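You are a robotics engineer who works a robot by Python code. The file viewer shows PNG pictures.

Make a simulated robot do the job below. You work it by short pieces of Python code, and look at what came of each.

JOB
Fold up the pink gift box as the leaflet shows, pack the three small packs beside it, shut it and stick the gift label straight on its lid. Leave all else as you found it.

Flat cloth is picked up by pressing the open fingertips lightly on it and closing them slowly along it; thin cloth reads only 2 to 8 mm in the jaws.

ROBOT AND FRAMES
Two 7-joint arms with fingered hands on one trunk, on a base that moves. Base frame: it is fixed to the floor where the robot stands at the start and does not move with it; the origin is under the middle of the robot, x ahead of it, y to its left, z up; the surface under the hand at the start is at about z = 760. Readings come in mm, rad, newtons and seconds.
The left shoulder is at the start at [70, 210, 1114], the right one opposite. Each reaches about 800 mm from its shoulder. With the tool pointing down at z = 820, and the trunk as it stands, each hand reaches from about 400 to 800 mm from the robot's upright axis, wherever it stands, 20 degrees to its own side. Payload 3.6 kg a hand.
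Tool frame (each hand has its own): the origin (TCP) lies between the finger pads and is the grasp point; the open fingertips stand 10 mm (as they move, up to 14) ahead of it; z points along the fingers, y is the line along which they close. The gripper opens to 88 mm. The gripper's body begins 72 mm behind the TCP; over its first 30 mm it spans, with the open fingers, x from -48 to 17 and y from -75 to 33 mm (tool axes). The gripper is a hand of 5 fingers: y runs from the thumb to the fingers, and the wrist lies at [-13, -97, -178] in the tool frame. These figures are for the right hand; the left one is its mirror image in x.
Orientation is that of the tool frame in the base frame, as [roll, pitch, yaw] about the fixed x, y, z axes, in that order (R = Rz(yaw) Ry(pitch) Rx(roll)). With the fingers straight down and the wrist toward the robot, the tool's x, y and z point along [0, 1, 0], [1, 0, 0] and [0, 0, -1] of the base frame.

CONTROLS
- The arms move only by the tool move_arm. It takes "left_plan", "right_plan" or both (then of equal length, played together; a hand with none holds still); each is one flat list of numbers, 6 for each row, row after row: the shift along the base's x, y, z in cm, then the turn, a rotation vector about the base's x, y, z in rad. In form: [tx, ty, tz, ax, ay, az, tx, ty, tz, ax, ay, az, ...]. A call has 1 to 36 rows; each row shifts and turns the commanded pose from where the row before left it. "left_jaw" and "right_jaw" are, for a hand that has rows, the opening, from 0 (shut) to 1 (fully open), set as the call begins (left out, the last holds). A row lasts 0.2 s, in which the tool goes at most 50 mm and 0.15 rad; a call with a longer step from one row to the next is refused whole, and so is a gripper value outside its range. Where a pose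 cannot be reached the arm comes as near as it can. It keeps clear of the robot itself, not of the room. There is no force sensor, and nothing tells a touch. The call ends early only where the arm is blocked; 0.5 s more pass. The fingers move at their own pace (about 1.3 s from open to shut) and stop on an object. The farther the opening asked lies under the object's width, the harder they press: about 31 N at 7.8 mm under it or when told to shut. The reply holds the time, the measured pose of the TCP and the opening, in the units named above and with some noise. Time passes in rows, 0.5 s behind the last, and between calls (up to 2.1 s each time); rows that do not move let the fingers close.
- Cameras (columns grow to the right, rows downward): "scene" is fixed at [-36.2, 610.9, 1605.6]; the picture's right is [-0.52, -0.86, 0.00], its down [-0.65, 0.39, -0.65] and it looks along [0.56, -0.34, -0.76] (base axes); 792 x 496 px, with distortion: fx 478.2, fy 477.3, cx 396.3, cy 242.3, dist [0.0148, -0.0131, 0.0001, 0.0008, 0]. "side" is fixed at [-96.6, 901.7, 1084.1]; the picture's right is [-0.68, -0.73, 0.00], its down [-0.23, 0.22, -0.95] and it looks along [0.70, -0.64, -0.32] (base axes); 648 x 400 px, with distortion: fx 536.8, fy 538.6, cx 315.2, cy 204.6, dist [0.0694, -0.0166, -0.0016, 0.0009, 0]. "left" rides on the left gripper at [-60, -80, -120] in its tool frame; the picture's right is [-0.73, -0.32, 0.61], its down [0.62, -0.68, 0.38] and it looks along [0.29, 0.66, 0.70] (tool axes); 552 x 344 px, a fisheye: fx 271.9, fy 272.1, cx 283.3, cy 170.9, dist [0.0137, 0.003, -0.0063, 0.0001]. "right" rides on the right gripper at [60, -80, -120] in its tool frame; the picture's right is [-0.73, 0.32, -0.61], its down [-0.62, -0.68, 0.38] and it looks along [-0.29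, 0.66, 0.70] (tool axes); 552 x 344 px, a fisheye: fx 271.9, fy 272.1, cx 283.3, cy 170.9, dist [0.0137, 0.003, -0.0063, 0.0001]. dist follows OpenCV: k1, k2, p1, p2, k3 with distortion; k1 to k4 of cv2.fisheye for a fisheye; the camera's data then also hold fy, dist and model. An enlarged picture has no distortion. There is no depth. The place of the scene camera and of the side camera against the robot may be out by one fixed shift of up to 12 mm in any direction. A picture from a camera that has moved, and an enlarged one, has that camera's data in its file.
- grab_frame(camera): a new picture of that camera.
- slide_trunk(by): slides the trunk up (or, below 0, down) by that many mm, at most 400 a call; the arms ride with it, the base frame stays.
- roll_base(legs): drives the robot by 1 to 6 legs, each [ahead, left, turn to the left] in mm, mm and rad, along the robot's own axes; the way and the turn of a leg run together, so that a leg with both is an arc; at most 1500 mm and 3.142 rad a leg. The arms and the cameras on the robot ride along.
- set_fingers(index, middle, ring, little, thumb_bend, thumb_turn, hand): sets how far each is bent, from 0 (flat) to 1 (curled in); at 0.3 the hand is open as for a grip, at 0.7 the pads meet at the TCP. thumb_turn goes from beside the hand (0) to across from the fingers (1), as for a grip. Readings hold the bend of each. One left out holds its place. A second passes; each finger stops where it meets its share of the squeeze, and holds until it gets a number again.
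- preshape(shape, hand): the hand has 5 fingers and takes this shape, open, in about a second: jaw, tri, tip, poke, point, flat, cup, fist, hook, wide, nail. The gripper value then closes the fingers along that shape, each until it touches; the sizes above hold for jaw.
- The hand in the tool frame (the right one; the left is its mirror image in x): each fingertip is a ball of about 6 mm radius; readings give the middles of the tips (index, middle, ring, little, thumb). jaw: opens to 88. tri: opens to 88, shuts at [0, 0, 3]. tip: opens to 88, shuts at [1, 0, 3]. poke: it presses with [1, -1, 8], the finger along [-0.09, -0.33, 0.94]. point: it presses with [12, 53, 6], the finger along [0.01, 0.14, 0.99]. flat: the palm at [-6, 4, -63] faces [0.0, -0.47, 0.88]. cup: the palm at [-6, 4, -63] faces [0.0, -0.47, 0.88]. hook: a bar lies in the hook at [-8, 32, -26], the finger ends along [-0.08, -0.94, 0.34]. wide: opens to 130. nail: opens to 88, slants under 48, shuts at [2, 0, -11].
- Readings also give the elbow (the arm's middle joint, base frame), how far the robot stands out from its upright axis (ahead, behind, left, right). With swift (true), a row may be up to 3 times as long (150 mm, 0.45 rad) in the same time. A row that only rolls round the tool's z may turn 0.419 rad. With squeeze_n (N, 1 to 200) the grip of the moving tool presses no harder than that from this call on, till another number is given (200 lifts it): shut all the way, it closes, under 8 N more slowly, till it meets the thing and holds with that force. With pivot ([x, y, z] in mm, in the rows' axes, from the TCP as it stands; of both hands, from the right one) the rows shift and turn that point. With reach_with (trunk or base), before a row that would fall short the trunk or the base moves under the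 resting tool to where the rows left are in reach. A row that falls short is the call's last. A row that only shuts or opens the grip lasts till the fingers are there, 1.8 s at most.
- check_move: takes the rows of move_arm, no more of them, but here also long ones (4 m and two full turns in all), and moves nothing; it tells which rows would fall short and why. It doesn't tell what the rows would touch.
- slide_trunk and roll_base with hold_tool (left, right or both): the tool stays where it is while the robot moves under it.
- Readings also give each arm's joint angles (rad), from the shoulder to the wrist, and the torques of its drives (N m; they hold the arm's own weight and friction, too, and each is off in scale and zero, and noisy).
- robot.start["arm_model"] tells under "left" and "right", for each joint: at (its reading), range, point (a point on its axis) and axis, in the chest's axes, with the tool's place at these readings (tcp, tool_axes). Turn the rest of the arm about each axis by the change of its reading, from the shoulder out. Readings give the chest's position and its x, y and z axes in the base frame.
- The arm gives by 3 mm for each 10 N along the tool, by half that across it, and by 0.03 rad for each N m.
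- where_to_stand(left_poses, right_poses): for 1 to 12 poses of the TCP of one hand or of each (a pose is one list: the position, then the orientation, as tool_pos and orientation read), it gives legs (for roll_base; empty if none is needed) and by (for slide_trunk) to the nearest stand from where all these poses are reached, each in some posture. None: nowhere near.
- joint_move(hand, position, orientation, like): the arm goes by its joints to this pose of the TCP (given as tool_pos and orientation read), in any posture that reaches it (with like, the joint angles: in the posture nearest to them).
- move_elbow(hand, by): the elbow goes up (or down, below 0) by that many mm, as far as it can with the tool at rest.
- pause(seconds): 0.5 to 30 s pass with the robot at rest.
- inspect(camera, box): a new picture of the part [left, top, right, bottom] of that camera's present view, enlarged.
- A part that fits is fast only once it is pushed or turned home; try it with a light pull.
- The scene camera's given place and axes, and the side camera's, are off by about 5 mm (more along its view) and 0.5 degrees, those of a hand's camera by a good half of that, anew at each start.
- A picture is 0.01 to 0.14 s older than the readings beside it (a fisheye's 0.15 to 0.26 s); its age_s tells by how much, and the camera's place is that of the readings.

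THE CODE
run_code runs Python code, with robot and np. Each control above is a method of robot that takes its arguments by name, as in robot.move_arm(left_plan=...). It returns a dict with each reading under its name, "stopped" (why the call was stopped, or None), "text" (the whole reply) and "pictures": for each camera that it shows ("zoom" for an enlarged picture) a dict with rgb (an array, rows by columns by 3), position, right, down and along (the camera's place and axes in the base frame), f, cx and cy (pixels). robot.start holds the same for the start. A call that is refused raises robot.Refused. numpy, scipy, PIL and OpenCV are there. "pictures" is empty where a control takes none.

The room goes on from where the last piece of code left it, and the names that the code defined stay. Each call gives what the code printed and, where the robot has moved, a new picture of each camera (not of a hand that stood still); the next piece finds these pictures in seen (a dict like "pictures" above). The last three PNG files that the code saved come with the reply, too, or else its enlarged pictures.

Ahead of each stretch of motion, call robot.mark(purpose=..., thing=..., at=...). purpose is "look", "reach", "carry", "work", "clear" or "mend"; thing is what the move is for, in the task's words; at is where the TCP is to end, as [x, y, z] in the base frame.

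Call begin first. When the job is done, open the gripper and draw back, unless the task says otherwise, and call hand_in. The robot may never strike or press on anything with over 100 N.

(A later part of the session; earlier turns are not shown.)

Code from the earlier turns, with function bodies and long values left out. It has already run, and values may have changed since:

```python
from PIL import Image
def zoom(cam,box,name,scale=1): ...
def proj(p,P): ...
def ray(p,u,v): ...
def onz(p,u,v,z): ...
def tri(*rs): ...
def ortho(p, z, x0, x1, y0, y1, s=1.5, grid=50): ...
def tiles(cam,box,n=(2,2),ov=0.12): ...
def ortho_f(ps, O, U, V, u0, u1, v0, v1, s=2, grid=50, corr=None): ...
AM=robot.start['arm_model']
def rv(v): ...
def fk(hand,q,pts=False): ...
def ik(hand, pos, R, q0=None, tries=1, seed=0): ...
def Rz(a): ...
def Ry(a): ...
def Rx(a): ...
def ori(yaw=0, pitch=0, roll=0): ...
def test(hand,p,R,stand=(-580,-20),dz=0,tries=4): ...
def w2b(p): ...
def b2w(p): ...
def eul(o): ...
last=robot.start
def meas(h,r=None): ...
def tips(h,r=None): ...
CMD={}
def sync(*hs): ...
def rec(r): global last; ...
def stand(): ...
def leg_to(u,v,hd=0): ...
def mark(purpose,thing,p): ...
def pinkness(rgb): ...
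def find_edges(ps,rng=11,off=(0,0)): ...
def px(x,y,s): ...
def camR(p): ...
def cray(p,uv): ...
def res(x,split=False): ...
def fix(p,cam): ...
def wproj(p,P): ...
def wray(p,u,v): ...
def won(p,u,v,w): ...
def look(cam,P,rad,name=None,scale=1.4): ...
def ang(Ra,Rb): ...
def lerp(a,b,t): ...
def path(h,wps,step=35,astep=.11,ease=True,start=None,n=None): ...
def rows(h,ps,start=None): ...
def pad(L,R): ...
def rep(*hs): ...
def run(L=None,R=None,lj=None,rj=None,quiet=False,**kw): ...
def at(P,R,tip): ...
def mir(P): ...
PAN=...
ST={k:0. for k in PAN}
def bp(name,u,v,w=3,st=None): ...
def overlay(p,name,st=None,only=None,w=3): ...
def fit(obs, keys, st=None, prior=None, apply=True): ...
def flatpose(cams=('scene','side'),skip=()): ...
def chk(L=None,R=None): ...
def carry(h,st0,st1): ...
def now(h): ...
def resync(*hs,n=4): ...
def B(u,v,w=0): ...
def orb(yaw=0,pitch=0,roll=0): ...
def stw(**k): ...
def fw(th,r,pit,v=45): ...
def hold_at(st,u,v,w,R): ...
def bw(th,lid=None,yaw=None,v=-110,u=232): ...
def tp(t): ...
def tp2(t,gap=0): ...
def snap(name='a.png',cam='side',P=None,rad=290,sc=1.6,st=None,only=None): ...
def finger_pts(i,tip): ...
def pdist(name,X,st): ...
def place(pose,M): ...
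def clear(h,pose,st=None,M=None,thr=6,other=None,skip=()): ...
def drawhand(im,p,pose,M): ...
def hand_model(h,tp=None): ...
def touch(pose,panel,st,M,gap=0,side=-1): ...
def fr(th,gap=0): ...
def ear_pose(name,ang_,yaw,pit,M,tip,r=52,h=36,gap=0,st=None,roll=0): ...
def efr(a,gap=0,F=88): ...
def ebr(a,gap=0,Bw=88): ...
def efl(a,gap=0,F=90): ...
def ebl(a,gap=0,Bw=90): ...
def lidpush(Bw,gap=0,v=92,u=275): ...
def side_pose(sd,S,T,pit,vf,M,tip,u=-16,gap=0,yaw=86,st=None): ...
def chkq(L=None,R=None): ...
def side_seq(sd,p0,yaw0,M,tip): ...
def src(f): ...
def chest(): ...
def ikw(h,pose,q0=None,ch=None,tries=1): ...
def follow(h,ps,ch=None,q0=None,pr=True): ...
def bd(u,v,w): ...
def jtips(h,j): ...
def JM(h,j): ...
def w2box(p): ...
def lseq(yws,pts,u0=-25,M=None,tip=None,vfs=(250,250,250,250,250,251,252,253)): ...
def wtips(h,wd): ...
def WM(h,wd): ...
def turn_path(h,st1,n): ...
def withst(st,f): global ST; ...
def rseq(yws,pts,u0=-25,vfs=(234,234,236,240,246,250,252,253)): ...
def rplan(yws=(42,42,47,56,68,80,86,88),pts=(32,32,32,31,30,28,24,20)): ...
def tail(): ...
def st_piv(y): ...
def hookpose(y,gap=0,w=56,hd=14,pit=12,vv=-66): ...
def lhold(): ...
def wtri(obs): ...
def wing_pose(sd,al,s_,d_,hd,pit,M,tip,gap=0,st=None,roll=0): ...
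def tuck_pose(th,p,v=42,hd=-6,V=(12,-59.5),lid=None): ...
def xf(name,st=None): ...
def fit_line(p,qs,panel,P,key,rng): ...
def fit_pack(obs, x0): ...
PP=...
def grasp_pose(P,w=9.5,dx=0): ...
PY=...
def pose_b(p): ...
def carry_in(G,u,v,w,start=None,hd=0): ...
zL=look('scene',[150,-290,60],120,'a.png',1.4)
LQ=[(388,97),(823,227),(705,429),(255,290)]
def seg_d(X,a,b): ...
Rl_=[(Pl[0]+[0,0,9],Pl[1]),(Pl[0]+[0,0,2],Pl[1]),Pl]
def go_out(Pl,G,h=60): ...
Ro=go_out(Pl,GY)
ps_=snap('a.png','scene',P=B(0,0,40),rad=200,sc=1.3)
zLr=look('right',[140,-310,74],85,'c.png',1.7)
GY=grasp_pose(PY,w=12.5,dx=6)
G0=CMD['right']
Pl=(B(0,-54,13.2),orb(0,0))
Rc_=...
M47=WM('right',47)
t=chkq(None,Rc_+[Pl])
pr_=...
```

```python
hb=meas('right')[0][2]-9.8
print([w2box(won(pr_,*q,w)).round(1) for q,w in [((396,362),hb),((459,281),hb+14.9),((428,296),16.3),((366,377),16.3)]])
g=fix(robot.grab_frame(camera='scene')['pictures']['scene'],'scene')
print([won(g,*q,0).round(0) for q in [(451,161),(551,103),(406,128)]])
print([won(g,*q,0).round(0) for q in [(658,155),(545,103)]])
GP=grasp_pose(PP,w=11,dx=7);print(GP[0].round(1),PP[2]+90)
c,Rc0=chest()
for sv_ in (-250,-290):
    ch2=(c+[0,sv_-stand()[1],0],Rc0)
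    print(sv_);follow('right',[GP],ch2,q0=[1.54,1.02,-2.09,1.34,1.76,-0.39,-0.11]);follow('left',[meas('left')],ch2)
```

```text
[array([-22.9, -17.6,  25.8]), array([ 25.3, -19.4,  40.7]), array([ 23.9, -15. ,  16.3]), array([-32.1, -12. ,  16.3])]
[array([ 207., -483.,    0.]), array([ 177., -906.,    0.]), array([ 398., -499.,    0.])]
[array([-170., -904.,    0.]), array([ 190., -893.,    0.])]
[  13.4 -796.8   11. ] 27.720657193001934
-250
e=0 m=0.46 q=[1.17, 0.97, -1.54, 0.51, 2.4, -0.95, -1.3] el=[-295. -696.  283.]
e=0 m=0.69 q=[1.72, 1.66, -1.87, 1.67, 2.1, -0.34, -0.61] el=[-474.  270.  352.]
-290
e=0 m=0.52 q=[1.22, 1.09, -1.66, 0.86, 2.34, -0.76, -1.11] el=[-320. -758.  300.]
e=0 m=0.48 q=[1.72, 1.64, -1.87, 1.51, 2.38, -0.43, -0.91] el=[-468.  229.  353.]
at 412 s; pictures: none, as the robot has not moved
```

```python
resync('right',n=2)
Pl=(B(-1,-53.5,13.0),orb(0,0))
r=run(None,[(Pl[0]+[0,0,10],Pl[1]),(Pl[0]+[0,0,2],Pl[1]),Pl])
dv=-265-stand()[1]
pre=(GP[0]+[-3,-dv,62],GP[1])
Ro=[Pl]*2+path('right',[(Pl[0]+[0,0,30],Pl[1]),(B(-9,-54,96),Pl[1]),(B(-36,-85,108),orb(4,0)),(B(-40,-170,108),orb(14,0)),(np.array([-35,-390,95.]),ori(18,0)),pre],step=42,start=Pl)
M72=WM('right',76)
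print([clear('right',p,ST,M72,thr=12,skip=('base','table')) for p in Ro])
t=chkq(None,Ro);print(len(Ro),t)
if 'every' in t:
    mark('reach','purple pack',GP[0])
    r=run(None,Ro,rj=76/130)
    lg=leg_to(stand()[0],-265,0);print(lg)
    r=rec(robot.roll_base(legs=[lg],hold_tool='left'))
    resync('left','right',n=2);rep('left','right');print(stand())
    pr_=look('right',[17,-803,8],100,'b.png',1.3)
    ps_=snap('a.png','scene',P=B(0,0,40),rad=200,sc=1.3)
```

```text
right pos [-69. -79.  13.] err [-1.4 -2.5  0. ] aerr [-0.  -0.2  0. ] w 40.6 q [ 1.65  0.39 -2.24  1.97  0.69 -1.23  2.15] tq [9.7, -1.56, 3.16, -0.4, 0.45, 0.53, 0.13]
   tips(tool) [[4.5, 26.7, 2.3], [-9.0, 26.1, 3.0], [-23.7, 26.1, -0.1], [-36.6, 20.3, -9.9], [-0.5, -29.7, 1.7]] bend [0.52, 0.52, 0.52, 0.58, 0.51, 1.0]
   tips(W) [[-41.9, -79.7, 10.8], [-45.1, -92.9, 10.1], [-47.9, -107.3, 13.2], [-56.1, -118.8, 23.0], [-98.2, -73.8, 11.2]]
['', '', '', '', '', '', '', '', '', '', '', '', '', '', '', '', '', '']
18 every row is in reach
right pos [   8.3 -542.5   69.8] err [-2.1 -4.9 -3.2] aerr [ 0.1  0.2 -0.1] w 76.8 q [ 1.48  1.15 -1.88  0.87  2.41 -0.87 -1.11] tq [9.88, -0.11, 4.68, -2.37, 0.45, 0.25, 0.01]
   tips(tool) [[5.3, 44.2, 3.6], [-8.9, 43.7, 3.0], [-22.8, 44.9, -0.1], [-35.9, 44.0, -13.9], [0.1, -45.2, 2.4]] bend [0.36, 0.36, 0.35, 0.35, 0.35, 0.98]
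   tips(W) [[45.0, -517.4, 66.1], [51.2, -530.2, 66.7], [58.7, -541.9, 69.7], [64.0, -554.0, 83.5], [-31.8, -563.4, 67.5]]
[-0.42197613171890663, -259.1524321665627, -0.0032565834343951383]
left pos [-22.3 252.3 195.7] err [ 0.4 -2.1 -1.8] aerr [ 0.  -0.  -0.1] w 88.6 q [ 1.4   1.66 -1.57  1.63  2.26 -0.35 -0.76] tq [5.24, 1.74, 7.1, 0.5, 0.16, 0.52, 0.07]
   tips(tool) [[-5.3, 48.6, 2.2], [9.4, 49.9, 2.7], [23.1, 50.2, 0.2], [36.0, 46.4, -15.9], [-0.3, -49.7, 1.1]] bend [0.3, 0.3, 0.3, 0.31, 0.34, 0.99]
   tips(W) [[19.4, 237.8, 216.7], [23.9, 251.8, 216.9], [25.9, 265.4, 219.3], [17.9, 280.3, 231.8], [-64.7, 261.3, 171.3]]
right pos [   6.8 -795.2   69.4] err [-0.8 -1.3 -0.5] aerr [-0.1 -0.   0. ] w 76.8 q [ 1.48  1.15 -1.88  0.87  2.41 -0.86 -1.11] tq [10.41, 0.59, 4.52, -2.11, 0.44, 0.27, 0.07]
   tips(tool) [[5.3, 44.2, 3.6], [-8.9, 43.7, 3.0], [-22.8, 44.9, -0.1], [-35.9, 44.0, -13.9], [0.1, -45.2, 2.4]] bend [0.36, 0.36, 0.35, 0.35, 0.35, 0.98]
   tips(W) [[43.6, -770.1, 65.6], [49.7, -782.9, 66.2], [57.2, -794.7, 69.3], [62.5, -806.7, 83.1], [-33.4, -815.9, 67.2]]
(np.float64(-544.6918400801828), np.float64(-254.6233446560302), np.float64(0.07199692739689567))
at 424 s; pictures: scene, right, left, side, b.png, a.png
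```

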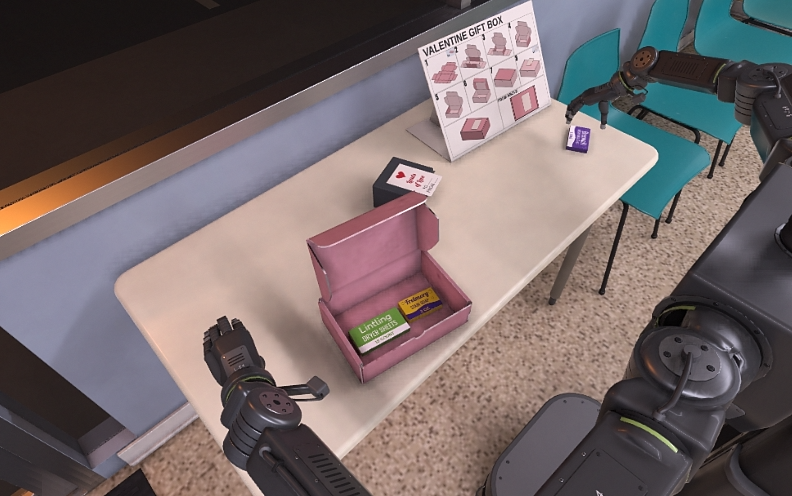

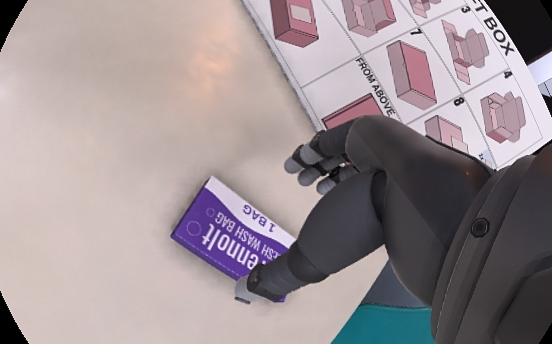

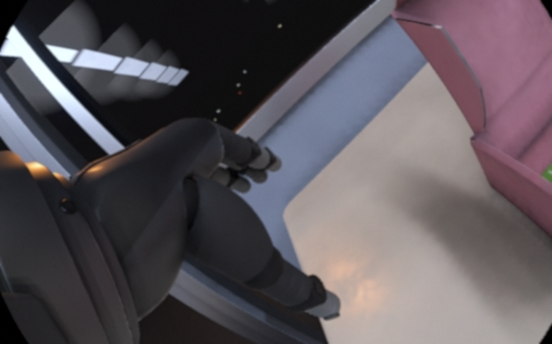

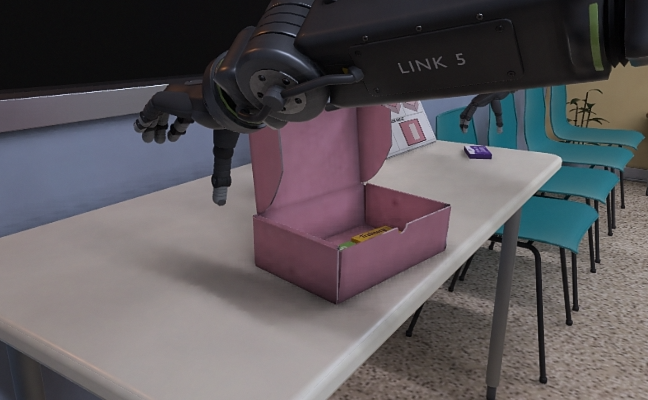

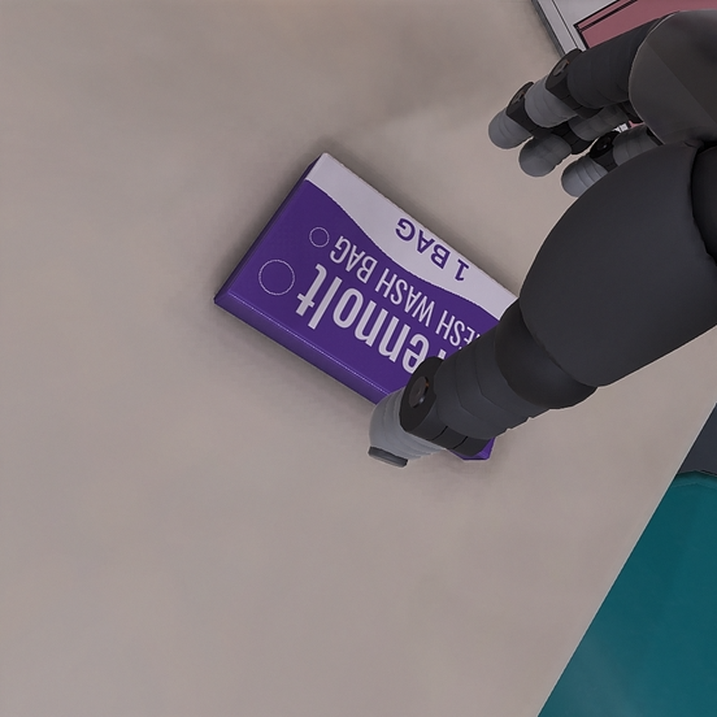

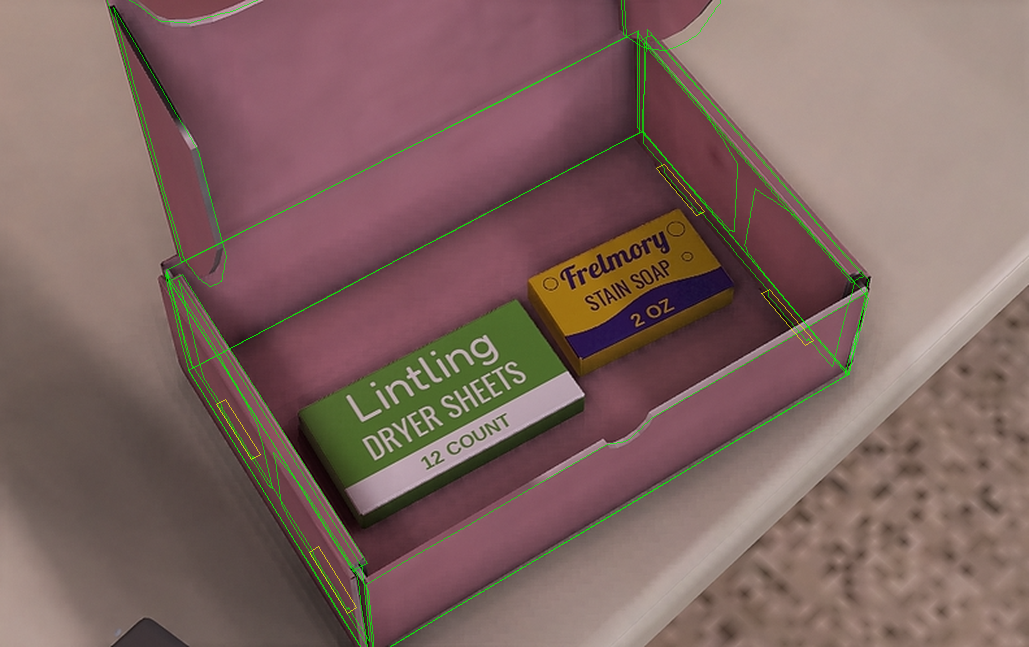

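```python
P2=fit_pack([(pr_,(325,152),(-1,1,1)),(pr_,(226,292),(-1,-1,1)),(pr_,(214,301),(-1,-1,0)),(pr_,(489,459),(1,-1,1))],PP)
GP=grasp_pose(P2,w=11,dx=7);print(GP[0].round(1))
zF=robot.inspect(camera='right',box=[250,0,470,150]);Image.fromarray(zF['pictures']['zoom']['rgb']).save('c.png')
if np.linalg.norm(P2[:2]-PP[:2])<9 and abs(P2[2]-PP[2])<6:
    Rg=path('right',[(GP[0]+[0,0,22],GP[1]),GP],step=20)
    r=run(None,Rg)
    e=meas('right')[0]-GP[0];print(e.round(1))
    if e[2]>1.8: r=run(None,[(CMD['right'][0]-[0,0,e[2]],GP[1])])
    r=run(None,[CMD['right']],rj=0,squeeze_n=12)
    pr_=look('right',[17,-803,8],80,'b.png',1.2)
```

```text
[  17.9 -802.   -62.   100.9   55.9   12.1] [0.  0.1 0.1 0. ]
[  14.6 -795.9   11. ]
right pos [  14.4 -797.1   10.9] err [-0.2 -1.3 -0.1] aerr [ 0.2  0.1 -0.2] w 76.3 q [ 1.2   1.   -1.63  0.58  2.45 -0.9  -1.28] tq [9.27, 3.99, 2.89, -1.87, 0.19, 0.33, 0.0]
   tips(tool) [[5.3, 44.2, 3.6], [-9.3, 44.7, 2.2], [-22.8, 44.9, -0.1], [-35.9, 44.0, -13.9], [0.1, -45.2, 2.4]] bend [0.36, 0.35, 0.35, 0.35, 0.35, 0.98]
   tips(W) [[50.9, -771.8, 7.4], [58.2, -784.4, 8.7], [64.7, -796.3, 11.0], [70.0, -808.3, 24.7], [-25.6, -818.2, 8.5]]
[-0.2 -1.3 -0.1]
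right pos [  15.1 -797.7    9.6] err [ 0.6 -1.9 -1.4] aerr [ 0.1  0.2 -0.2] w 56.8 q [ 1.21  1.   -1.63  0.58  2.45 -0.91 -1.28] tq [9.64, 4.02, 2.35, -2.09, -0.03, 0.06, 0.04]
   tips(tool) [[5.4, 31.2, 3.6], [-9.6, 36.0, 3.4], [-23.6, 32.7, 0.2], [-34.7, 29.6, -9.0], [0.0, -35.9, 3.1]] bend [0.47, 0.43, 0.47, 0.48, 0.43, 0.99]
   tips(W) [[40.2, -778.3, 6.0], [51.4, -789.4, 6.1], [55.1, -803.3, 9.3], [57.6, -814.6, 18.5], [-16.6, -814.5, 6.6]]
at 427 s; pictures: scene, right, side, c.png, b.png
```

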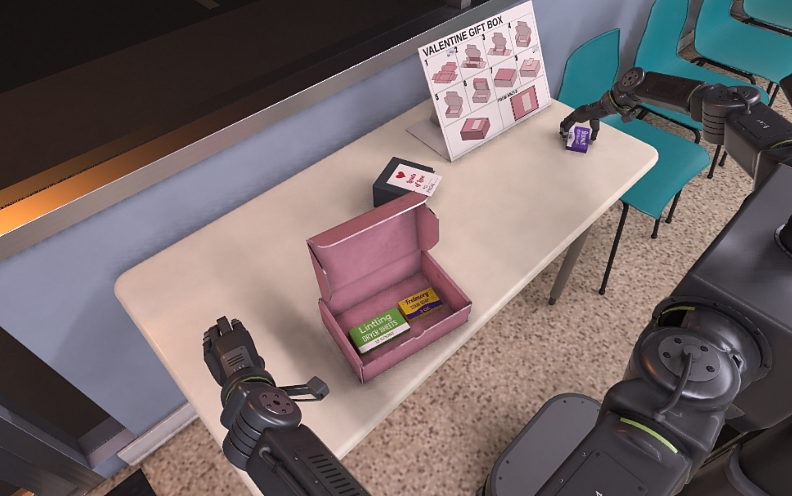

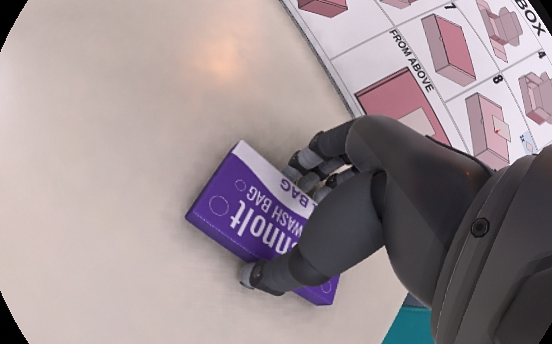

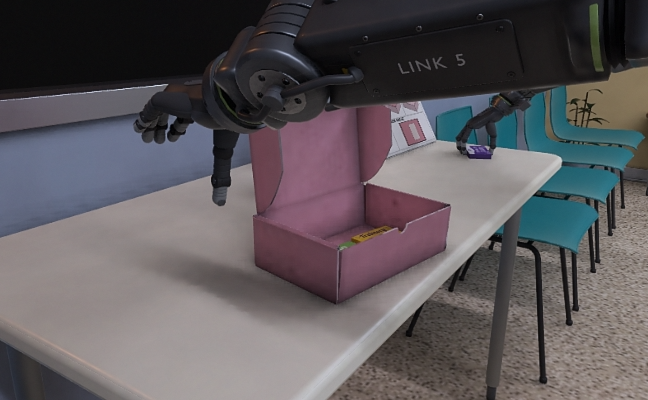

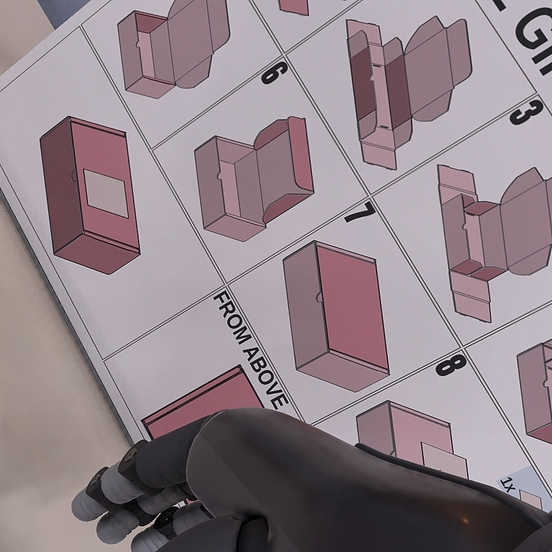

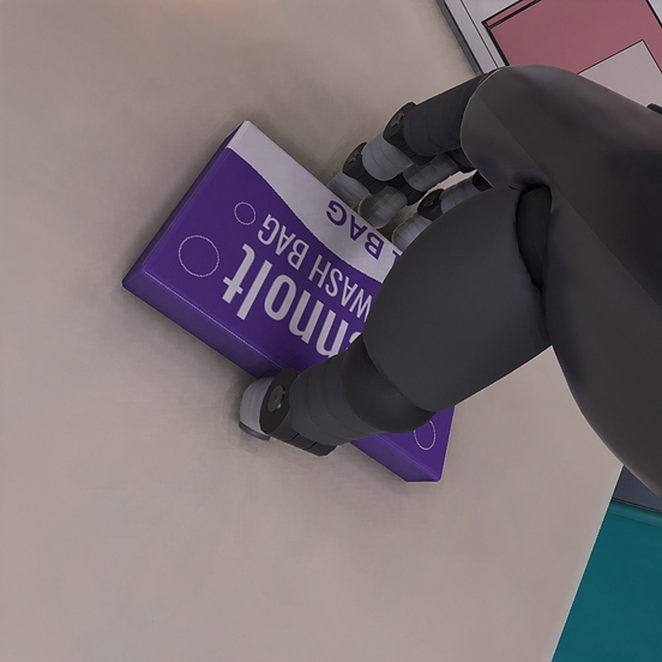

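```python
print(PAN);print(ST);rep();print(stand());print(CMD)
```

```text
{'base': (None, None, None, [(-79.5, -121.5), (-79.5, 121.5), (79.5, 121.5), (79.5, -121.5)]), 'F': ('base', (-79.5, 0), (0, 1), [(-79.5, -119.5), (-151, -119.5), (-151, -11), (-143, 0), (-151, 11), (-151, 119.5), (-79.5, 119.5)]), 'B': ('base', (79.5, 0), (0, -1), [(79.5, -119.5), (152, -119.5), (152, 119.5), (79.5, 119.5)]), 'lid': ('B', (152, 0), (0, -1), [(152, -112.5), (305.5, -112.5), (305.5, 112.5), (152, 112.5)]), 'tuck': ('lid', (305.5, 0), (0, -1), [(305.5, -107.5), (352, -107.5), (367, -101), (374, -86), (374, 86), (367, 101), (352, 107.5), (305.5, 107.5)]), 'eFL': ('F', (0, np.float64(119.5)), (1, 0), [(-82, 118), (-82, 191), (-85, 194.7), (-132, 194.7), (-145, 168), (-148.5, 118)]), 'eBL': ('B', (0, np.float64(119.5)), (1, 0), [(82, 118), (82, 192), (85, 196), (134, 196), (146.5, 168), (149.5, 118)]), 'SL': ('base', (0, 121.5), (1, 0), [(-80, 121.5), (-80, 197), (80, 197), (80, 121.5)]), 'PL': ('SL', (0, 196), (1, 0), [(-77, 196), (-77, 202), (77, 202), (77, 196)]), 'IL': ('PL', (0, 200), (1, 0), [(-76.5, 202), (-73, 274), (-56, 274), (-55, 277), (-27, 277), (-26, 274), (26, 274), (27, 277), (55, 277), (56, 274), (73, 274), (76.5, 202)]), 'wL': ('lid', (0, 111.3), (1, 0), [(154, 111), (155.5, 125), (165, 141), (187, 160), (218, 176), (277, 176), (299.5, 112)]), 'eFR': ('F', (0, np.float64(-119.5)), (-1, 0), [(-82, -118), (-82, -191), (-85, -194.7), (-132, -194.7), (-145, -168), (-148.5, -118)]), 'eBR': ('B', (0, np.float64(-119.5)), (-1, 0), [(82, -118), (82, -192), (85, -196), (134, -196), (146.5, -168), (149.5, -118)]), 'SR': ('base', (0, -121.5), (-1, 0), [(-80, -121.5), (-80, -197), (80, -197), (80, -121.5)]), 'PR': ('SR', (0, -196), (-1, 0), [(-77, -196), (-77, -202), (77, -202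), (77, -196)]), 'IR': ('PR', (0, -200), (-1, 0), [(-76.5, -202), (-73, -274), (-56, -274), (-55, -277), (-27, -277), (-26, -274), (26, -274), (27, -277), (55, -277), (56, -274), (73, -274), (76.5, -202)]), 'wR': ('lid', (0, -111.3), (-1, 0), [(154, -111), (155.5, -125), (165, -141), (187, -160), (218, -176), (277, -176), (299.5, -112)])}
{'base': 0.0, 'F': np.float64(87.26550281116266), 'B': np.float64(86.6437839390947), 'lid': -4, 'tuck': np.float64(67.5), 'eFL': 90, 'eBL': 90, 'SL': 90, 'PL': 90, 'IL': 90, 'wL': np.float64(89.714301928076), 'eFR': 90, 'eBR': 90, 'SR': 90, 'PR': 90, 'IR': 90, 'wR': np.float64(82.50681190267089), 'u': np.float64(-56.30694716189045), 'v': np.float64(-24.220292170489998), 'yaw': np.float64(-11.097009486560975), 'w': 0.0, 'rx': 0.0, 'ry': 0.0}
left pos [-22.5 252.8 195.6] err [ 0.2 -1.7 -1.9] aerr [-0. -0.  0.] w 88.6 q [ 1.4   1.66 -1.57  1.63  2.26 -0.35 -0.76] tq [5.13, 1.63, 7.11, 0.56, 0.15, 0.5, 0.04]
   tips(tool) [[-5.3, 48.6, 2.2], [9.4, 49.9, 2.7], [23.1, 50.2, 0.2], [36.0, 46.4, -15.9], [-0.3, -49.7, 1.1]] bend [0.3, 0.3, 0.3, 0.31, 0.34, 0.99]
   tips(W) [[19.2, 238.3, 216.6], [23.7, 252.3, 216.8], [25.7, 265.9, 219.2], [17.7, 280.8, 231.6], [-64.9, 261.7, 171.2]]
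right pos [  15.1 -797.7    9.6] err [ 0.6 -1.9 -1.4] aerr [ 0.1  0.2 -0.2] w 56.8 q [ 1.21  1.   -1.63  0.58  2.45 -0.91 -1.28] tq [9.64, 4.02, 2.35, -2.09, -0.03, 0.06, 0.04]
   tips(tool) [[5.4, 31.2, 3.6], [-9.6, 36.0, 3.4], [-23.6, 32.7, 0.2], [-34.7, 29.6, -9.0], [0.0, -35.9, 3.1]] bend [0.47, 0.43, 0.47, 0.48, 0.43, 0.99]
   tips(W) [[40.2, -778.3, 6.0], [51.4, -789.4, 6.1], [55.1, -803.3, 9.3], [57.6, -814.6, 18.5], [-16.6, -814.5, 6.6]]
(np.float64(-544.6691646951023), np.float64(-254.52594944613034), np.float64(0.07199692739689567))
{'left': (array([-22.69, 254.46, 197.54]), array([[ 0.21,  0.86,  0.46],
       [ 0.98, -0.19, -0.1 ],
       [ 0.  ,  0.47, -0.88]])), 'right': (array([  14.58, -795.86,   11.  ]), array([[-0.47,  0.88,  0.  ],
       [ 0.88,  0.47,  0.  ],
       [ 0.  ,  0.  , -1.  ]]))}
at 427 s; pictures: none, as the robot has not moved
```

```python
s0=fix(robot.grab_frame(camera='scene')['pictures']['scene'],'scene')
Image.fromarray(s0['rgb']).resize((1584,992),Image.LANCZOS).save('a.png')
p1=snap('b.png','scene',B(20,0,90),230,1.4)
zl=robot.inspect(camera='scene',box=[430,60,575,160])['pictures']['zoom']
Image.fromarray(zl['rgb']).resize((zl['rgb'].shape[1]*3//2,zl['rgb'].shape[0]*3//2),Image.LANCZOS).save('c.png')
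```

```text
at 427 s; pictures: a.png, b.png, c.png
```

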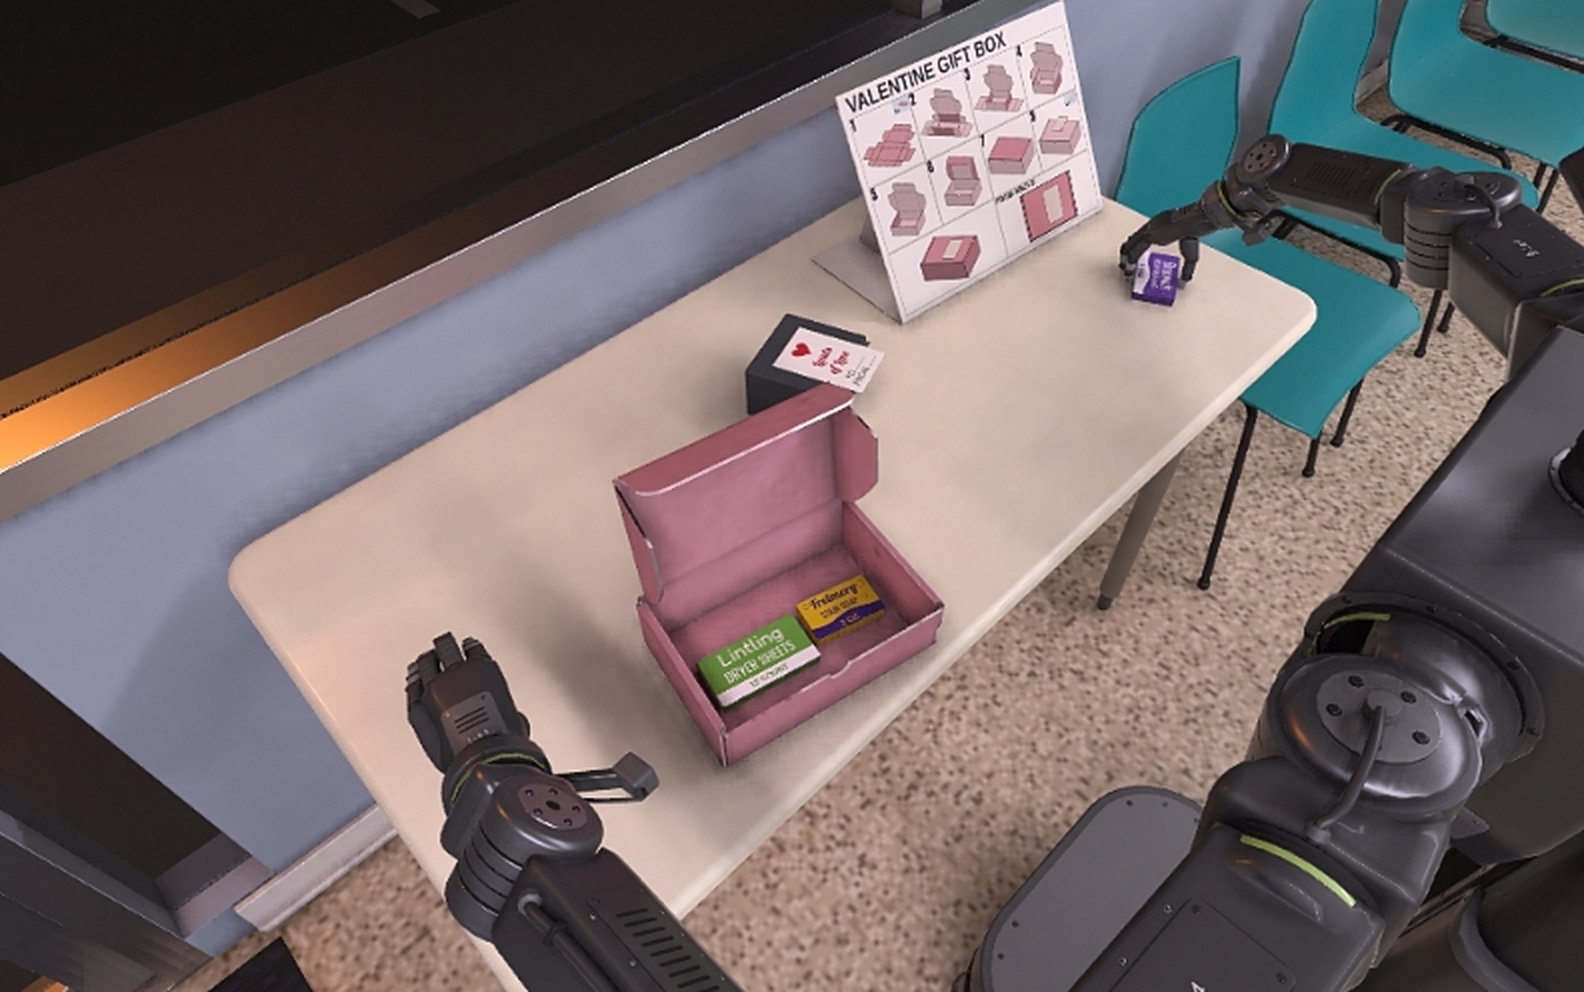

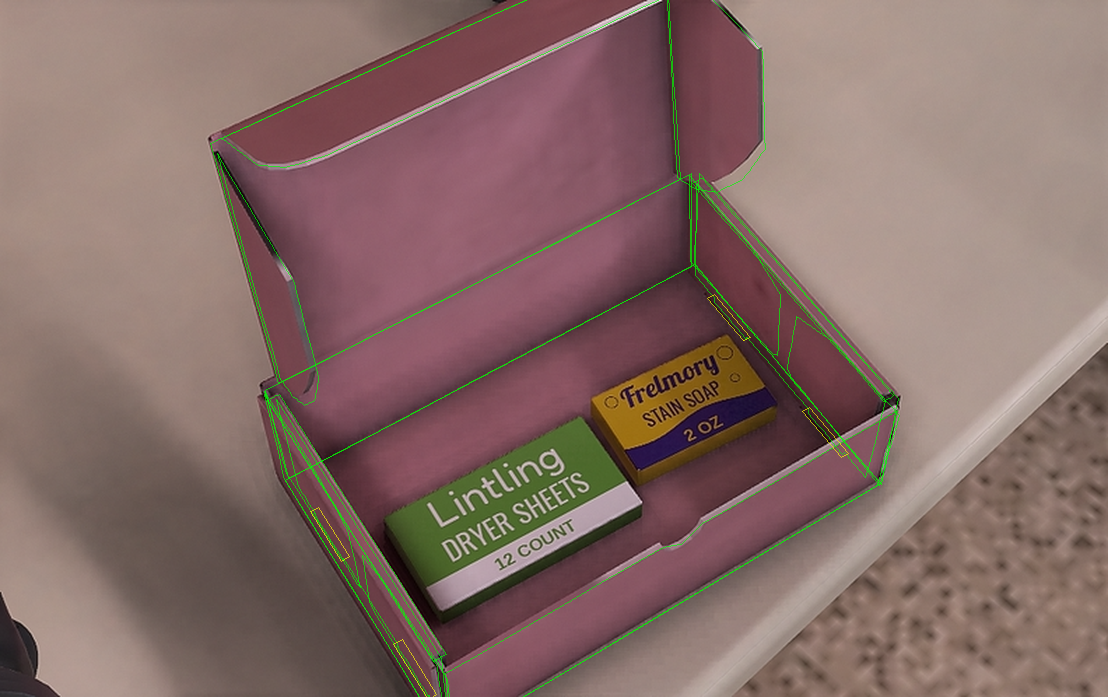

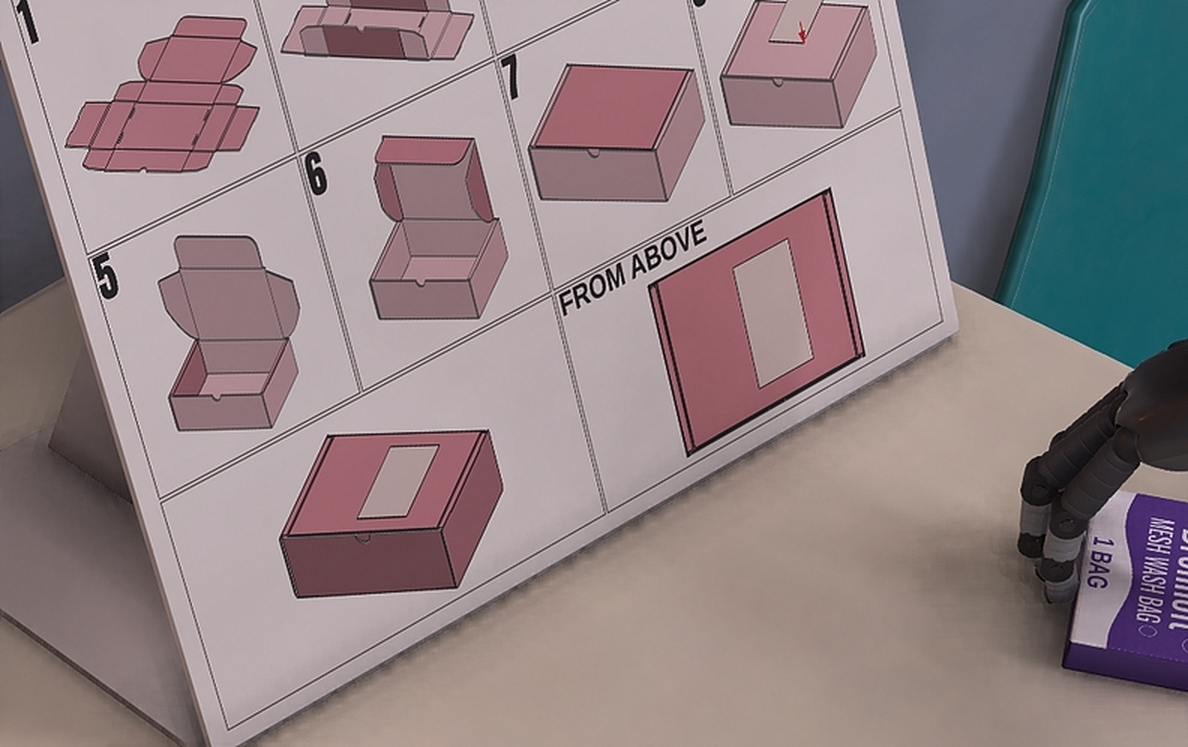

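```python
import cv2
Hh=cv2.getPerspectiveTransform(np.float32([(649,286),(831,188),(865,355),(688,456)]),np.float32([(82,121.5),(82,-121.5),(-82,-121.5),(-82,121.5)]))
q=cv2.perspectiveTransform(np.float32([[(733,267),(788,238),(814,358),(760,389)]]),Hh)[0];print(q.round(1),q.mean(0))
for a,b in zip(LQ,[(555,469),(513,699),(229,411),(368,250)]): print(wtri([(zL,a),(zLr,b)]))
print(chest())
z=robot.inspect(camera='scene',box=[495,78,548,128])['pictures']['zoom'];Image.fromarray(z['rgb']).save('a.png');print(z['rgb'].shape)
```

```text
[[ 59.6  18. ]
 [ 58.9 -55.8]
 [-58.8 -56.8]
 [-59.2  17.6]] [  0.12 -19.26]
(array([ 230.45, -311.27,   77.43]), [0.3, 0.3])
(array([ 125.02, -353.47,   76.75]), [0.1, 0.1])
(array([  96.83, -283.51,   76.42]), [0.5, 0.5])
(array([ 202.84, -241.41,   76.83]), [0.3, 0.3])
(array([-546.13, -255.52,  356.63]), array([[ 1.,  0.,  0.],
       [-0.,  1.,  0.],
       [-0., -0.,  1.]]))
(498, 792, 3)
at 427 s; pictures: a.png
```

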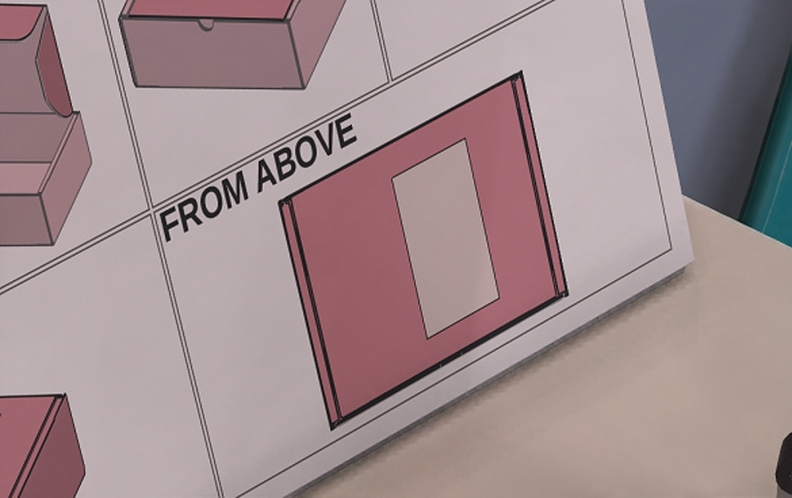

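```python
LC=np.array([wtri([(zL,a),(zLr,b)])[0] for a,b in zip(LQ,[(555,469),(513,699),(229,411),(368,250)])])
def sphi(phi,th=None,**k):
    s=dict(ST);s.update(k);s['lid']=180-s['B']-phi
    if th is not None:s['tuck']=th
    return s
def lidpose(phi,d,wd,p,v=10,hd=0,gap=0,st=None):
    s=st or sphi(phi);T=wtips('left',wd);R=Rz(s['yaw'])@ori(hd,p,0)
    return at(bp('lid',305.5-d,v,-6-gap,s),R,T[1]),s
def chs(v,u=-546,dz=0): return (np.array([u,v,356.6+dz]),np.eye(3))
for sv in (-130,-80,-30):
    print('stand',sv)
    print(' L');follow('left',[CMD['left']]+[lidpose(*a)[0] for a in [(97,12,105,0),(65,20,105,0),(36,25,105,0),(34,44,60,19),(17,44,60,30),(0,20,80,15)]],chs(sv))
    sh=np.array([0,sv+255.5,95])
    print(' R');follow('right',[(CMD['right'][0]+sh,CMD['right'][1]),(B(-42,-150,110),orb(10,0)),(B(-1,46,26),orb(0,0)),(B(-42,-150,110),orb(10,0)),(B(50,-125,140),orb(50,40)),(B(95,-50,45),orb(60,25))],chs(sv))
print(AM['left']['range'])
```

```text
stand -130
 L
e=0 m=0.51 q=[1.48, 1.61, -1.65, 2.0, 0.98, -0.33, 0.58] el=[-462.  387.  354.]
e=0 m=0.31 q=[1.89, 0.69, -1.86, 1.92, 1.18, -1.1, 1.18] el=[-235.  254.  429.]
e=0 m=0.28 q=[2.03, 0.8, -2.02, 2.24, 1.1, -1.1, 1.4] el=[-264.  280.  449.]
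e=0 m=0.09 q=[2.04, 0.83, -2.18, 2.42, 0.89, -1.1, 1.61] el=[-270.  288.  445.]
e=0 m=0.07 q=[1.89, 0.8, -2.27, 2.44, 0.28, -1.2, 1.9] el=[-254.  284.  411.]
e=0 m=0.06 q=[0.89, 0.99, -1.52, 2.46, -0.23, -1.29, 1.49] el=[-327.  319.  238.]
e=6 m=0.02 q=[1.63, 0.84, -2.28, 2.49, 0.09, -1.3, 1.9] el=[-257.  293.  353.]
 R
e=0 m=0.44 q=[1.46, 1.15, -1.69, 0.84, 2.23, -0.97, -1.03] el=[-328. -610.  336.]
e=0 m=0.26 q=[2.04, 0.25, -2.27, 2.24, 0.93, -1.15, 2.21] el=[-200. -396.  477.]
e=0 m=0.09 q=[1.58, -0.31, -2.13, 1.25, 1.1, -1.22, 1.99] el=[-193. -224.  345.]
e=0 m=0.27 q=[2.06, 0.23, -2.29, 2.24, 0.94, -1.13, 2.23] el=[-201. -392.  482.]
e=0 m=0.32 q=[1.71, 0.71, -2.25, 2.12, -0.49, -0.77, 2.14] el=[-230. -523.  373.]
e=0 m=0.32 q=[1.59, 0.35, -2.24, 1.56, -0.42, -0.33, 2.21] el=[-182. -426.  344.]
stand -80
 L
e=0 m=0.39 q=[1.35, 1.55, -1.52, 2.12, 0.66, -0.46, 0.92] el=[-443.  435.  351.]
e=0 m=0.31 q=[1.91, 0.54, -1.88, 1.87, 1.19, -1.11, 1.28] el=[-213.  262.  442.]
e=0 m=0.32 q=[2.05, 0.61, -2.03, 2.18, 1.12, -1.1, 1.54] el=[-235.  282.  469.]
e=0 m=0.14 q=[2.07, 0.59, -2.18, 2.37, 0.92, -1.1, 1.79] el=[-235.  280.  471.]
e=0 m=0.12 q=[1.96, 0.52, -2.31, 2.39, 0.36, -1.26, 2.11] el=[-215.  261.  446.]
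e=0 m=0.08 q=[0.41, 0.67, -1.03, 2.41, -0.28, -1.34, 1.07] el=[-362.  301.  129.]
e=0 m=0.05 q=[-0.23, -0.13, -0.36, 2.46, -0.23, -1.37, -0.02] el=[-520.   80.   56.]
 R
e=0 m=0.44 q=[1.46, 1.15, -1.69, 0.84, 2.23, -0.97, -1.03] el=[-328. -560.  336.]
e=0 m=0.18 q=[2.01, 0.47, -2.29, 2.33, 0.83, -1.18, 2.1] el=[-213. -411.  459.]
e=0 m=0.21 q=[1.67, -0.19, -2.21, 1.46, 1.09, -1.17, 2.1] el=[-181. -210.  371.]
e=0 m=0.18 q=[2.03, 0.45, -2.31, 2.33, 0.83, -1.16, 2.13] el=[-214. -406.  466.]
e=0 m=0.32 q=[1.7, 0.89, -2.25, 2.14, -0.61, -0.64, 2.15] el=[-267. -516.  366.]
e=0 m=0.35 q=[1.57, 0.5, -2.21, 1.61, -0.55, -0.27, 2.23] el=[-198. -420.  340.]
stand -30
 L
e=0 m=0.31 q=[1.17, 1.45, -1.32, 2.21, 0.51, -0.62, 1.08] el=[-416.  480.  339.]
e=0 m=0.30 q=[1.92, 0.38, -1.89, 1.78, 1.21, -1.11, 1.35] el=[-198.  266.  450.]
e=0 m=0.32 q=[2.06, 0.42, -2.02, 2.09, 1.15, -1.1, 1.63] el=[-216.  281.  483.]
e=0 m=0.23 q=[2.08, 0.39, -2.15, 2.28, 0.99, -1.1, 1.9] el=[-214.  271.  486.]
e=0 m=0.17 q=[2.06, 0.23, -2.35, 2.3, 0.49, -1.24, 2.31] el=[-201.  229.  482.]
e=15 m=0.02 q=[2.04, -0.0, -2.55, 2.32, 0.31, -1.39, 2.65] el=[-195.  162.  476.]
e=0 m=0.04 q=[1.94, 0.11, -2.46, 2.38, 0.4, -1.37, 2.5] el=[-184.  194.  447.]
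 R
e=0 m=0.44 q=[1.46, 1.15, -1.69, 0.84, 2.23, -0.97, -1.03] el=[-328. -510.  336.]
e=0 m=0.12 q=[1.96, 0.72, -2.28, 2.4, 0.75, -1.2, 1.93] el=[-244. -427.  433.]
e=0 m=0.29 q=[1.74, -0.07, -2.27, 1.62, 1.03, -1.13, 2.17] el=[-175. -197.  389.]
e=0 m=0.12 q=[1.99, 0.7, -2.31, 2.4, 0.75, -1.18, 1.95] el=[-244. -424.  440.]
e=0 m=0.39 q=[1.57, 1.1, -2.08, 2.13, -0.69, -0.43, 2.11] el=[-317. -504.  342.]
e=0 m=0.45 q=[1.51, 0.67, -2.11, 1.64, -0.61, -0.16, 2.16] el=[-224. -413.  325.]
[[-1.15192, 2.96706], [-0.40143, 2.56563], [-2.56563, 2.56563], [0.03491, 2.51327], [-2.86234, 2.86234], [-1.41372, 1.41372], [-3.00197, 3.00197]]
at 427 s; pictures: none, as the robot has not moved
```

```python
for su,sv,hd in ((-600,-80,-8),(-615,-80,-8),(-600,-50,-12)):
    print('stand',su,sv)
    ch=chs(sv,su-1.5)
    print(' L');follow('left',[CMD['left']]+[lidpose(*a,hd=hd)[0] for a in [(97,12,105,0),(65,20,105,0),(36,25,105,0),(34,44,60,19),(17,44,60,30),(0,20,80,15)]],ch)
    sh=np.array([su+544.7,sv+254.5,95])
    print(' R');follow('right',[(CMD['right'][0]+sh,CMD['right'][1]),(B(-42,-150,110),orb(10,0)),(B(-1,46,26),orb(0,0)),(B(-42,-150,110),orb(10,0)),(B(50,-125,140),orb(50,40)),(B(95,-50,45),orb(60,25)),(np.array([118,-316,77.]),ori(40,70)),(B(-50,-19,92),orb(18.5,62))],ch)
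```

```text
stand -600 -80
 L
e=0 m=0.60 q=[1.13, 1.37, -1.23, 1.91, 0.81, -0.48, 0.73] el=[-451.  424.  329.]
e=0 m=0.31 q=[1.69, 0.54, -1.63, 1.61, 1.2, -1.1, 0.85] el=[-257.  261.  389.]
e=0 m=0.32 q=[1.78, 0.68, -1.77, 1.96, 1.13, -1.1, 1.1] el=[-282.  300.  406.]
e=0 m=0.32 q=[1.76, 0.75, -1.87, 2.17, 0.96, -1.1, 1.28] el=[-293.  318.  395.]
e=0 m=0.31 q=[1.56, 0.79, -1.85, 2.2, 0.37, -1.06, 1.51] el=[-297.  326.  346.]
e=0 m=0.27 q=[1.33, 0.83, -1.87, 2.24, -0.11, -1.1, 1.67] el=[-314.  336.  295.]
e=0 m=0.21 q=[1.5, 0.8, -2.02, 2.3, 0.2, -1.11, 1.65] el=[-303.  331.  329.]
 R
e=0 m=0.44 q=[1.46, 1.15, -1.69, 0.83, 2.24, -0.98, -1.03] el=[-383. -560.  336.]
e=0 m=0.28 q=[1.92, 0.52, -2.2, 2.14, 0.87, -1.13, 1.89] el=[-266. -423.  435.]
e=0 m=0.23 q=[1.56, -0.17, -2.12, 1.21, 1.05, -1.14, 1.86] el=[-235. -216.  340.]
e=0 m=0.32 q=[1.96, 0.49, -2.25, 2.14, 0.88, -1.1, 1.92] el=[-267. -416.  446.]
e=0 m=0.59 q=[1.43, 0.89, -1.86, 1.92, -0.46, -0.41, 1.91] el=[-322. -512.  318.]
e=0 m=0.56 q=[1.44, 0.46, -2.01, 1.33, -0.38, -0.05, 1.97] el=[-251. -404.  306.]
e=11 m=0.16 q=[0.94, 0.31, -0.52, 0.2, -0.31, 1.14, 0.9] el=[-280. -372.  202.]
e=0 m=0.32 q=[-0.1, -0.08, -0.67, 1.82, 1.53, 0.5, -1.76] el=[-539. -247.   52.]
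stand -615 -80
 L
e=0 m=0.66 q=[1.12, 1.33, -1.21, 1.86, 0.84, -0.49, 0.68] el=[-453.  420.  323.]
e=0 m=0.31 q=[1.66, 0.51, -1.6, 1.54, 1.21, -1.1, 0.8] el=[-268.  253.  383.]
e=0 m=0.32 q=[1.75, 0.66, -1.73, 1.9, 1.14, -1.1, 1.04] el=[-293.  295.  399.]
e=0 m=0.32 q=[1.72, 0.74, -1.82, 2.11, 0.97, -1.1, 1.22] el=[-306.  316.  386.]
e=0 m=0.37 q=[1.52, 0.78, -1.8, 2.14, 0.4, -1.03, 1.45] el=[-311.  324.  339.]
e=0 m=0.32 q=[1.31, 0.82, -1.82, 2.19, -0.09, -1.06, 1.63] el=[-329.  334.  291.]
e=0 m=0.26 q=[1.38, 0.83, -1.87, 2.25, 0.24, -1.09, 1.52] el=[-326.  335.  306.]
 R
e=0 m=0.44 q=[1.46, 1.15, -1.69, 0.83, 2.24, -0.98, -1.03] el=[-398. -560.  336.]
e=0 m=0.28 q=[1.88, 0.53, -2.16, 2.08, 0.88, -1.13, 1.82] el=[-280. -426.  425.]
e=0 m=0.23 q=[1.53, -0.17, -2.08, 1.13, 1.04, -1.14, 1.78] el=[-251. -215.  330.]
e=0 m=0.32 q=[1.92, 0.51, -2.2, 2.08, 0.89, -1.1, 1.85] el=[-280. -420.  436.]
e=0 m=0.65 q=[1.32, 0.88, -1.72, 1.86, -0.34, -0.34, 1.75] el=[-338. -509.  299.]
e=0 m=0.87 q=[1.15, 0.47, -1.51, 1.25, 1.44, -0.26, -0.2] el=[-286. -405.  242.]
e=20 m=0.16 q=[1.01, 0.35, -1.29, 0.19, 0.47, 1.1, 0.81] el=[-292. -370.  205.]
e=0 m=0.33 q=[0.4, 0.25, -1.19, 1.78, 1.92, 1.08, -1.62] el=[-421. -342.   81.]
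stand -600 -50
 L
e=0 m=0.54 q=[1.07, 1.32, -1.16, 1.97, 0.7, -0.57, 0.83] el=[-438.  449.  319.]
e=0 m=0.31 q=[1.65, 0.48, -1.59, 1.56, 1.21, -1.11, 0.79] el=[-249.  273.  381.]
e=0 m=0.32 q=[1.74, 0.62, -1.72, 1.92, 1.14, -1.1, 1.04] el=[-270.  313.  399.]
e=0 m=0.32 q=[1.71, 0.69, -1.82, 2.13, 0.97, -1.1, 1.23] el=[-280.  332.  388.]
e=0 m=0.35 q=[1.51, 0.73, -1.8, 2.16, 0.39, -1.04, 1.44] el=[-287.  342.  337.]
e=0 m=0.30 q=[1.3, 0.77, -1.82, 2.21, -0.09, -1.06, 1.61] el=[-305.  353.  286.]
e=0 m=0.25 q=[1.41, 0.76, -1.92, 2.26, 0.23, -1.1, 1.55] el=[-296.  349.  310.]
 R
e=0 m=0.44 q=[1.46, 1.15, -1.69, 0.83, 2.24, -0.98, -1.03] el=[-383. -530.  336.]
e=0 m=0.28 q=[1.89, 0.64, -2.19, 2.18, 0.84, -1.13, 1.81] el=[-282. -427.  424.]
e=0 m=0.31 q=[1.62, -0.09, -2.17, 1.33, 1.05, -1.11, 1.91] el=[-230. -209.  355.]
e=0 m=0.32 q=[1.95, 0.61, -2.25, 2.18, 0.84, -1.09, 1.85] el=[-281. -419.  437.]
e=0 m=0.59 q=[1.29, 0.98, -1.7, 1.92, -0.39, -0.3, 1.76] el=[-348. -501.  300.]
e=0 m=0.98 q=[1.19, 0.58, -1.58, 1.35, 1.46, -0.21, -0.18] el=[-281. -405.  254.]
e=17 m=0.16 q=[1.0, 0.4, -1.36, 0.2, 0.53, 1.16, 0.84] el=[-283. -355.  204.]
e=0 m=0.31 q=[0.38, 0.36, -1.21, 1.89, 1.93, 1.11, -1.61] el=[-415. -344.   85.]
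at 427 s; pictures: none, as the robot has not moved
```

```python
G=CMD['right']
Rp=path('right',[(G[0]+[0,4,45],G[1]),(G[0]+[-8,45,95],ori(22,0))],step=36)
print(chkq(None,Rp))
mark('carry','purple pack',B(-1,46,26))
run(None,Rp)
if last['right_grip_width']>45:
    r=rec(robot.roll_base(legs=[leg_to(-595,-70,0)],hold_tool='left'));print(r['text'][:300])
    resync();rep();print(stand())
    pr=fix(robot.grab_frame(camera='right')['pictures']['right'],'right')
    look('scene',CMD['right'][0],150,'a.png',1.2)
```

```text
every row is in reach
right pos [   4.8 -750.3  105.8] err [-1.8  0.5 -0.2] aerr [ 0.2  0.  -0. ] w 49.5 q [ 1.57  1.28 -1.82  1.23  2.04 -0.78 -0.64] tq [9.26, -1.16, 5.9, -1.49, 0.35, 0.46, 0.04]
   tips(tool) [[5.1, 29.8, 2.5], [-8.6, 28.8, 2.7], [-23.1, 30.3, 0.5], [-36.0, 25.0, -11.0], [-0.7, -33.3, 3.0]] bend [0.49, 0.49, 0.49, 0.55, 0.46, 0.99]
   tips(W) [[30.5, -734.4, 103.4], [34.7, -747.5, 103.1], [41.6, -760.4, 105.3], [41.5, -774.4, 116.7], [-25.8, -763.4, 102.8]]
t: 433.5
left_tool_pos: [362.3, 629.8, 956.6]
left_orientation: [2.65, -0.002, 1.588]
left_grip_width: 88.6
left_shape: wide
left_bend: [0.3, 0.3, 0.3, 0.31, 0.34, 0.99]
left_fingertips: [[-5.3, 48.6, 2.2], [9.4, 49.9, 2.7], [23.1, 50.2, 0.2], [36.0, 46.4, -15.9], [-0.3, -49.7, 1.1]]
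left_joint angl
left pos [-24.7 253.4 197. ] err [-0.8 -1.8 -1.3] aerr [-0.1 -0.1 -0. ] w 88.6 q [ 1.26  1.4  -1.38  1.98  0.72 -0.5   0.85] tq [7.68, 2.64, 7.02, 1.48, -0.28, 0.42, 0.05]
   tips(tool) [[-5.3, 48.6, 2.2], [9.4, 49.9, 2.7], [23.1, 50.2, 0.2], [36.0, 46.4, -15.9], [-0.3, -49.7, 1.1]] bend [0.3, 0.3, 0.3, 0.31, 0.34, 0.99]
   tips(W) [[17.1, 239.0, 218.0], [21.6, 253.0, 218.2], [23.5, 266.6, 220.6], [15.5, 281.5, 233.0], [-67.0, 262.2, 172.6]]
right pos [ -45.1 -564.   105.1] err [-0.6  0.1 -0.4] aerr [-0.1  0.  -0.1] w 49.5 q [ 1.57  1.28 -1.82  1.24  2.04 -0.78 -0.64] tq [9.34, -0.7, 5.81, -1.34, 0.29, 0.48, 0.05]
   tips(tool) [[5.5, 28.6, 3.1], [-9.2, 28.6, 3.9], [-23.1, 30.3, 0.5], [-36.0, 25.0, -11.0], [-0.7, -33.3, 3.0]] bend [0.49, 0.49, 0.49, 0.55, 0.46, 1.0]
   tips(W) [[-20.7, -548.1, 102.1], [-15.2, -561.7, 101.2], [-8.4, -573.9, 104.6], [-8.4, -587.9, 116.0], [-75.7, -577.2, 102.1]]
(np.float64(-597.2933040297613), np.float64(-73.06658771660591), np.float64(0.18658848642306047))
at 434 s; pictures: scene, right, side, a.png
```

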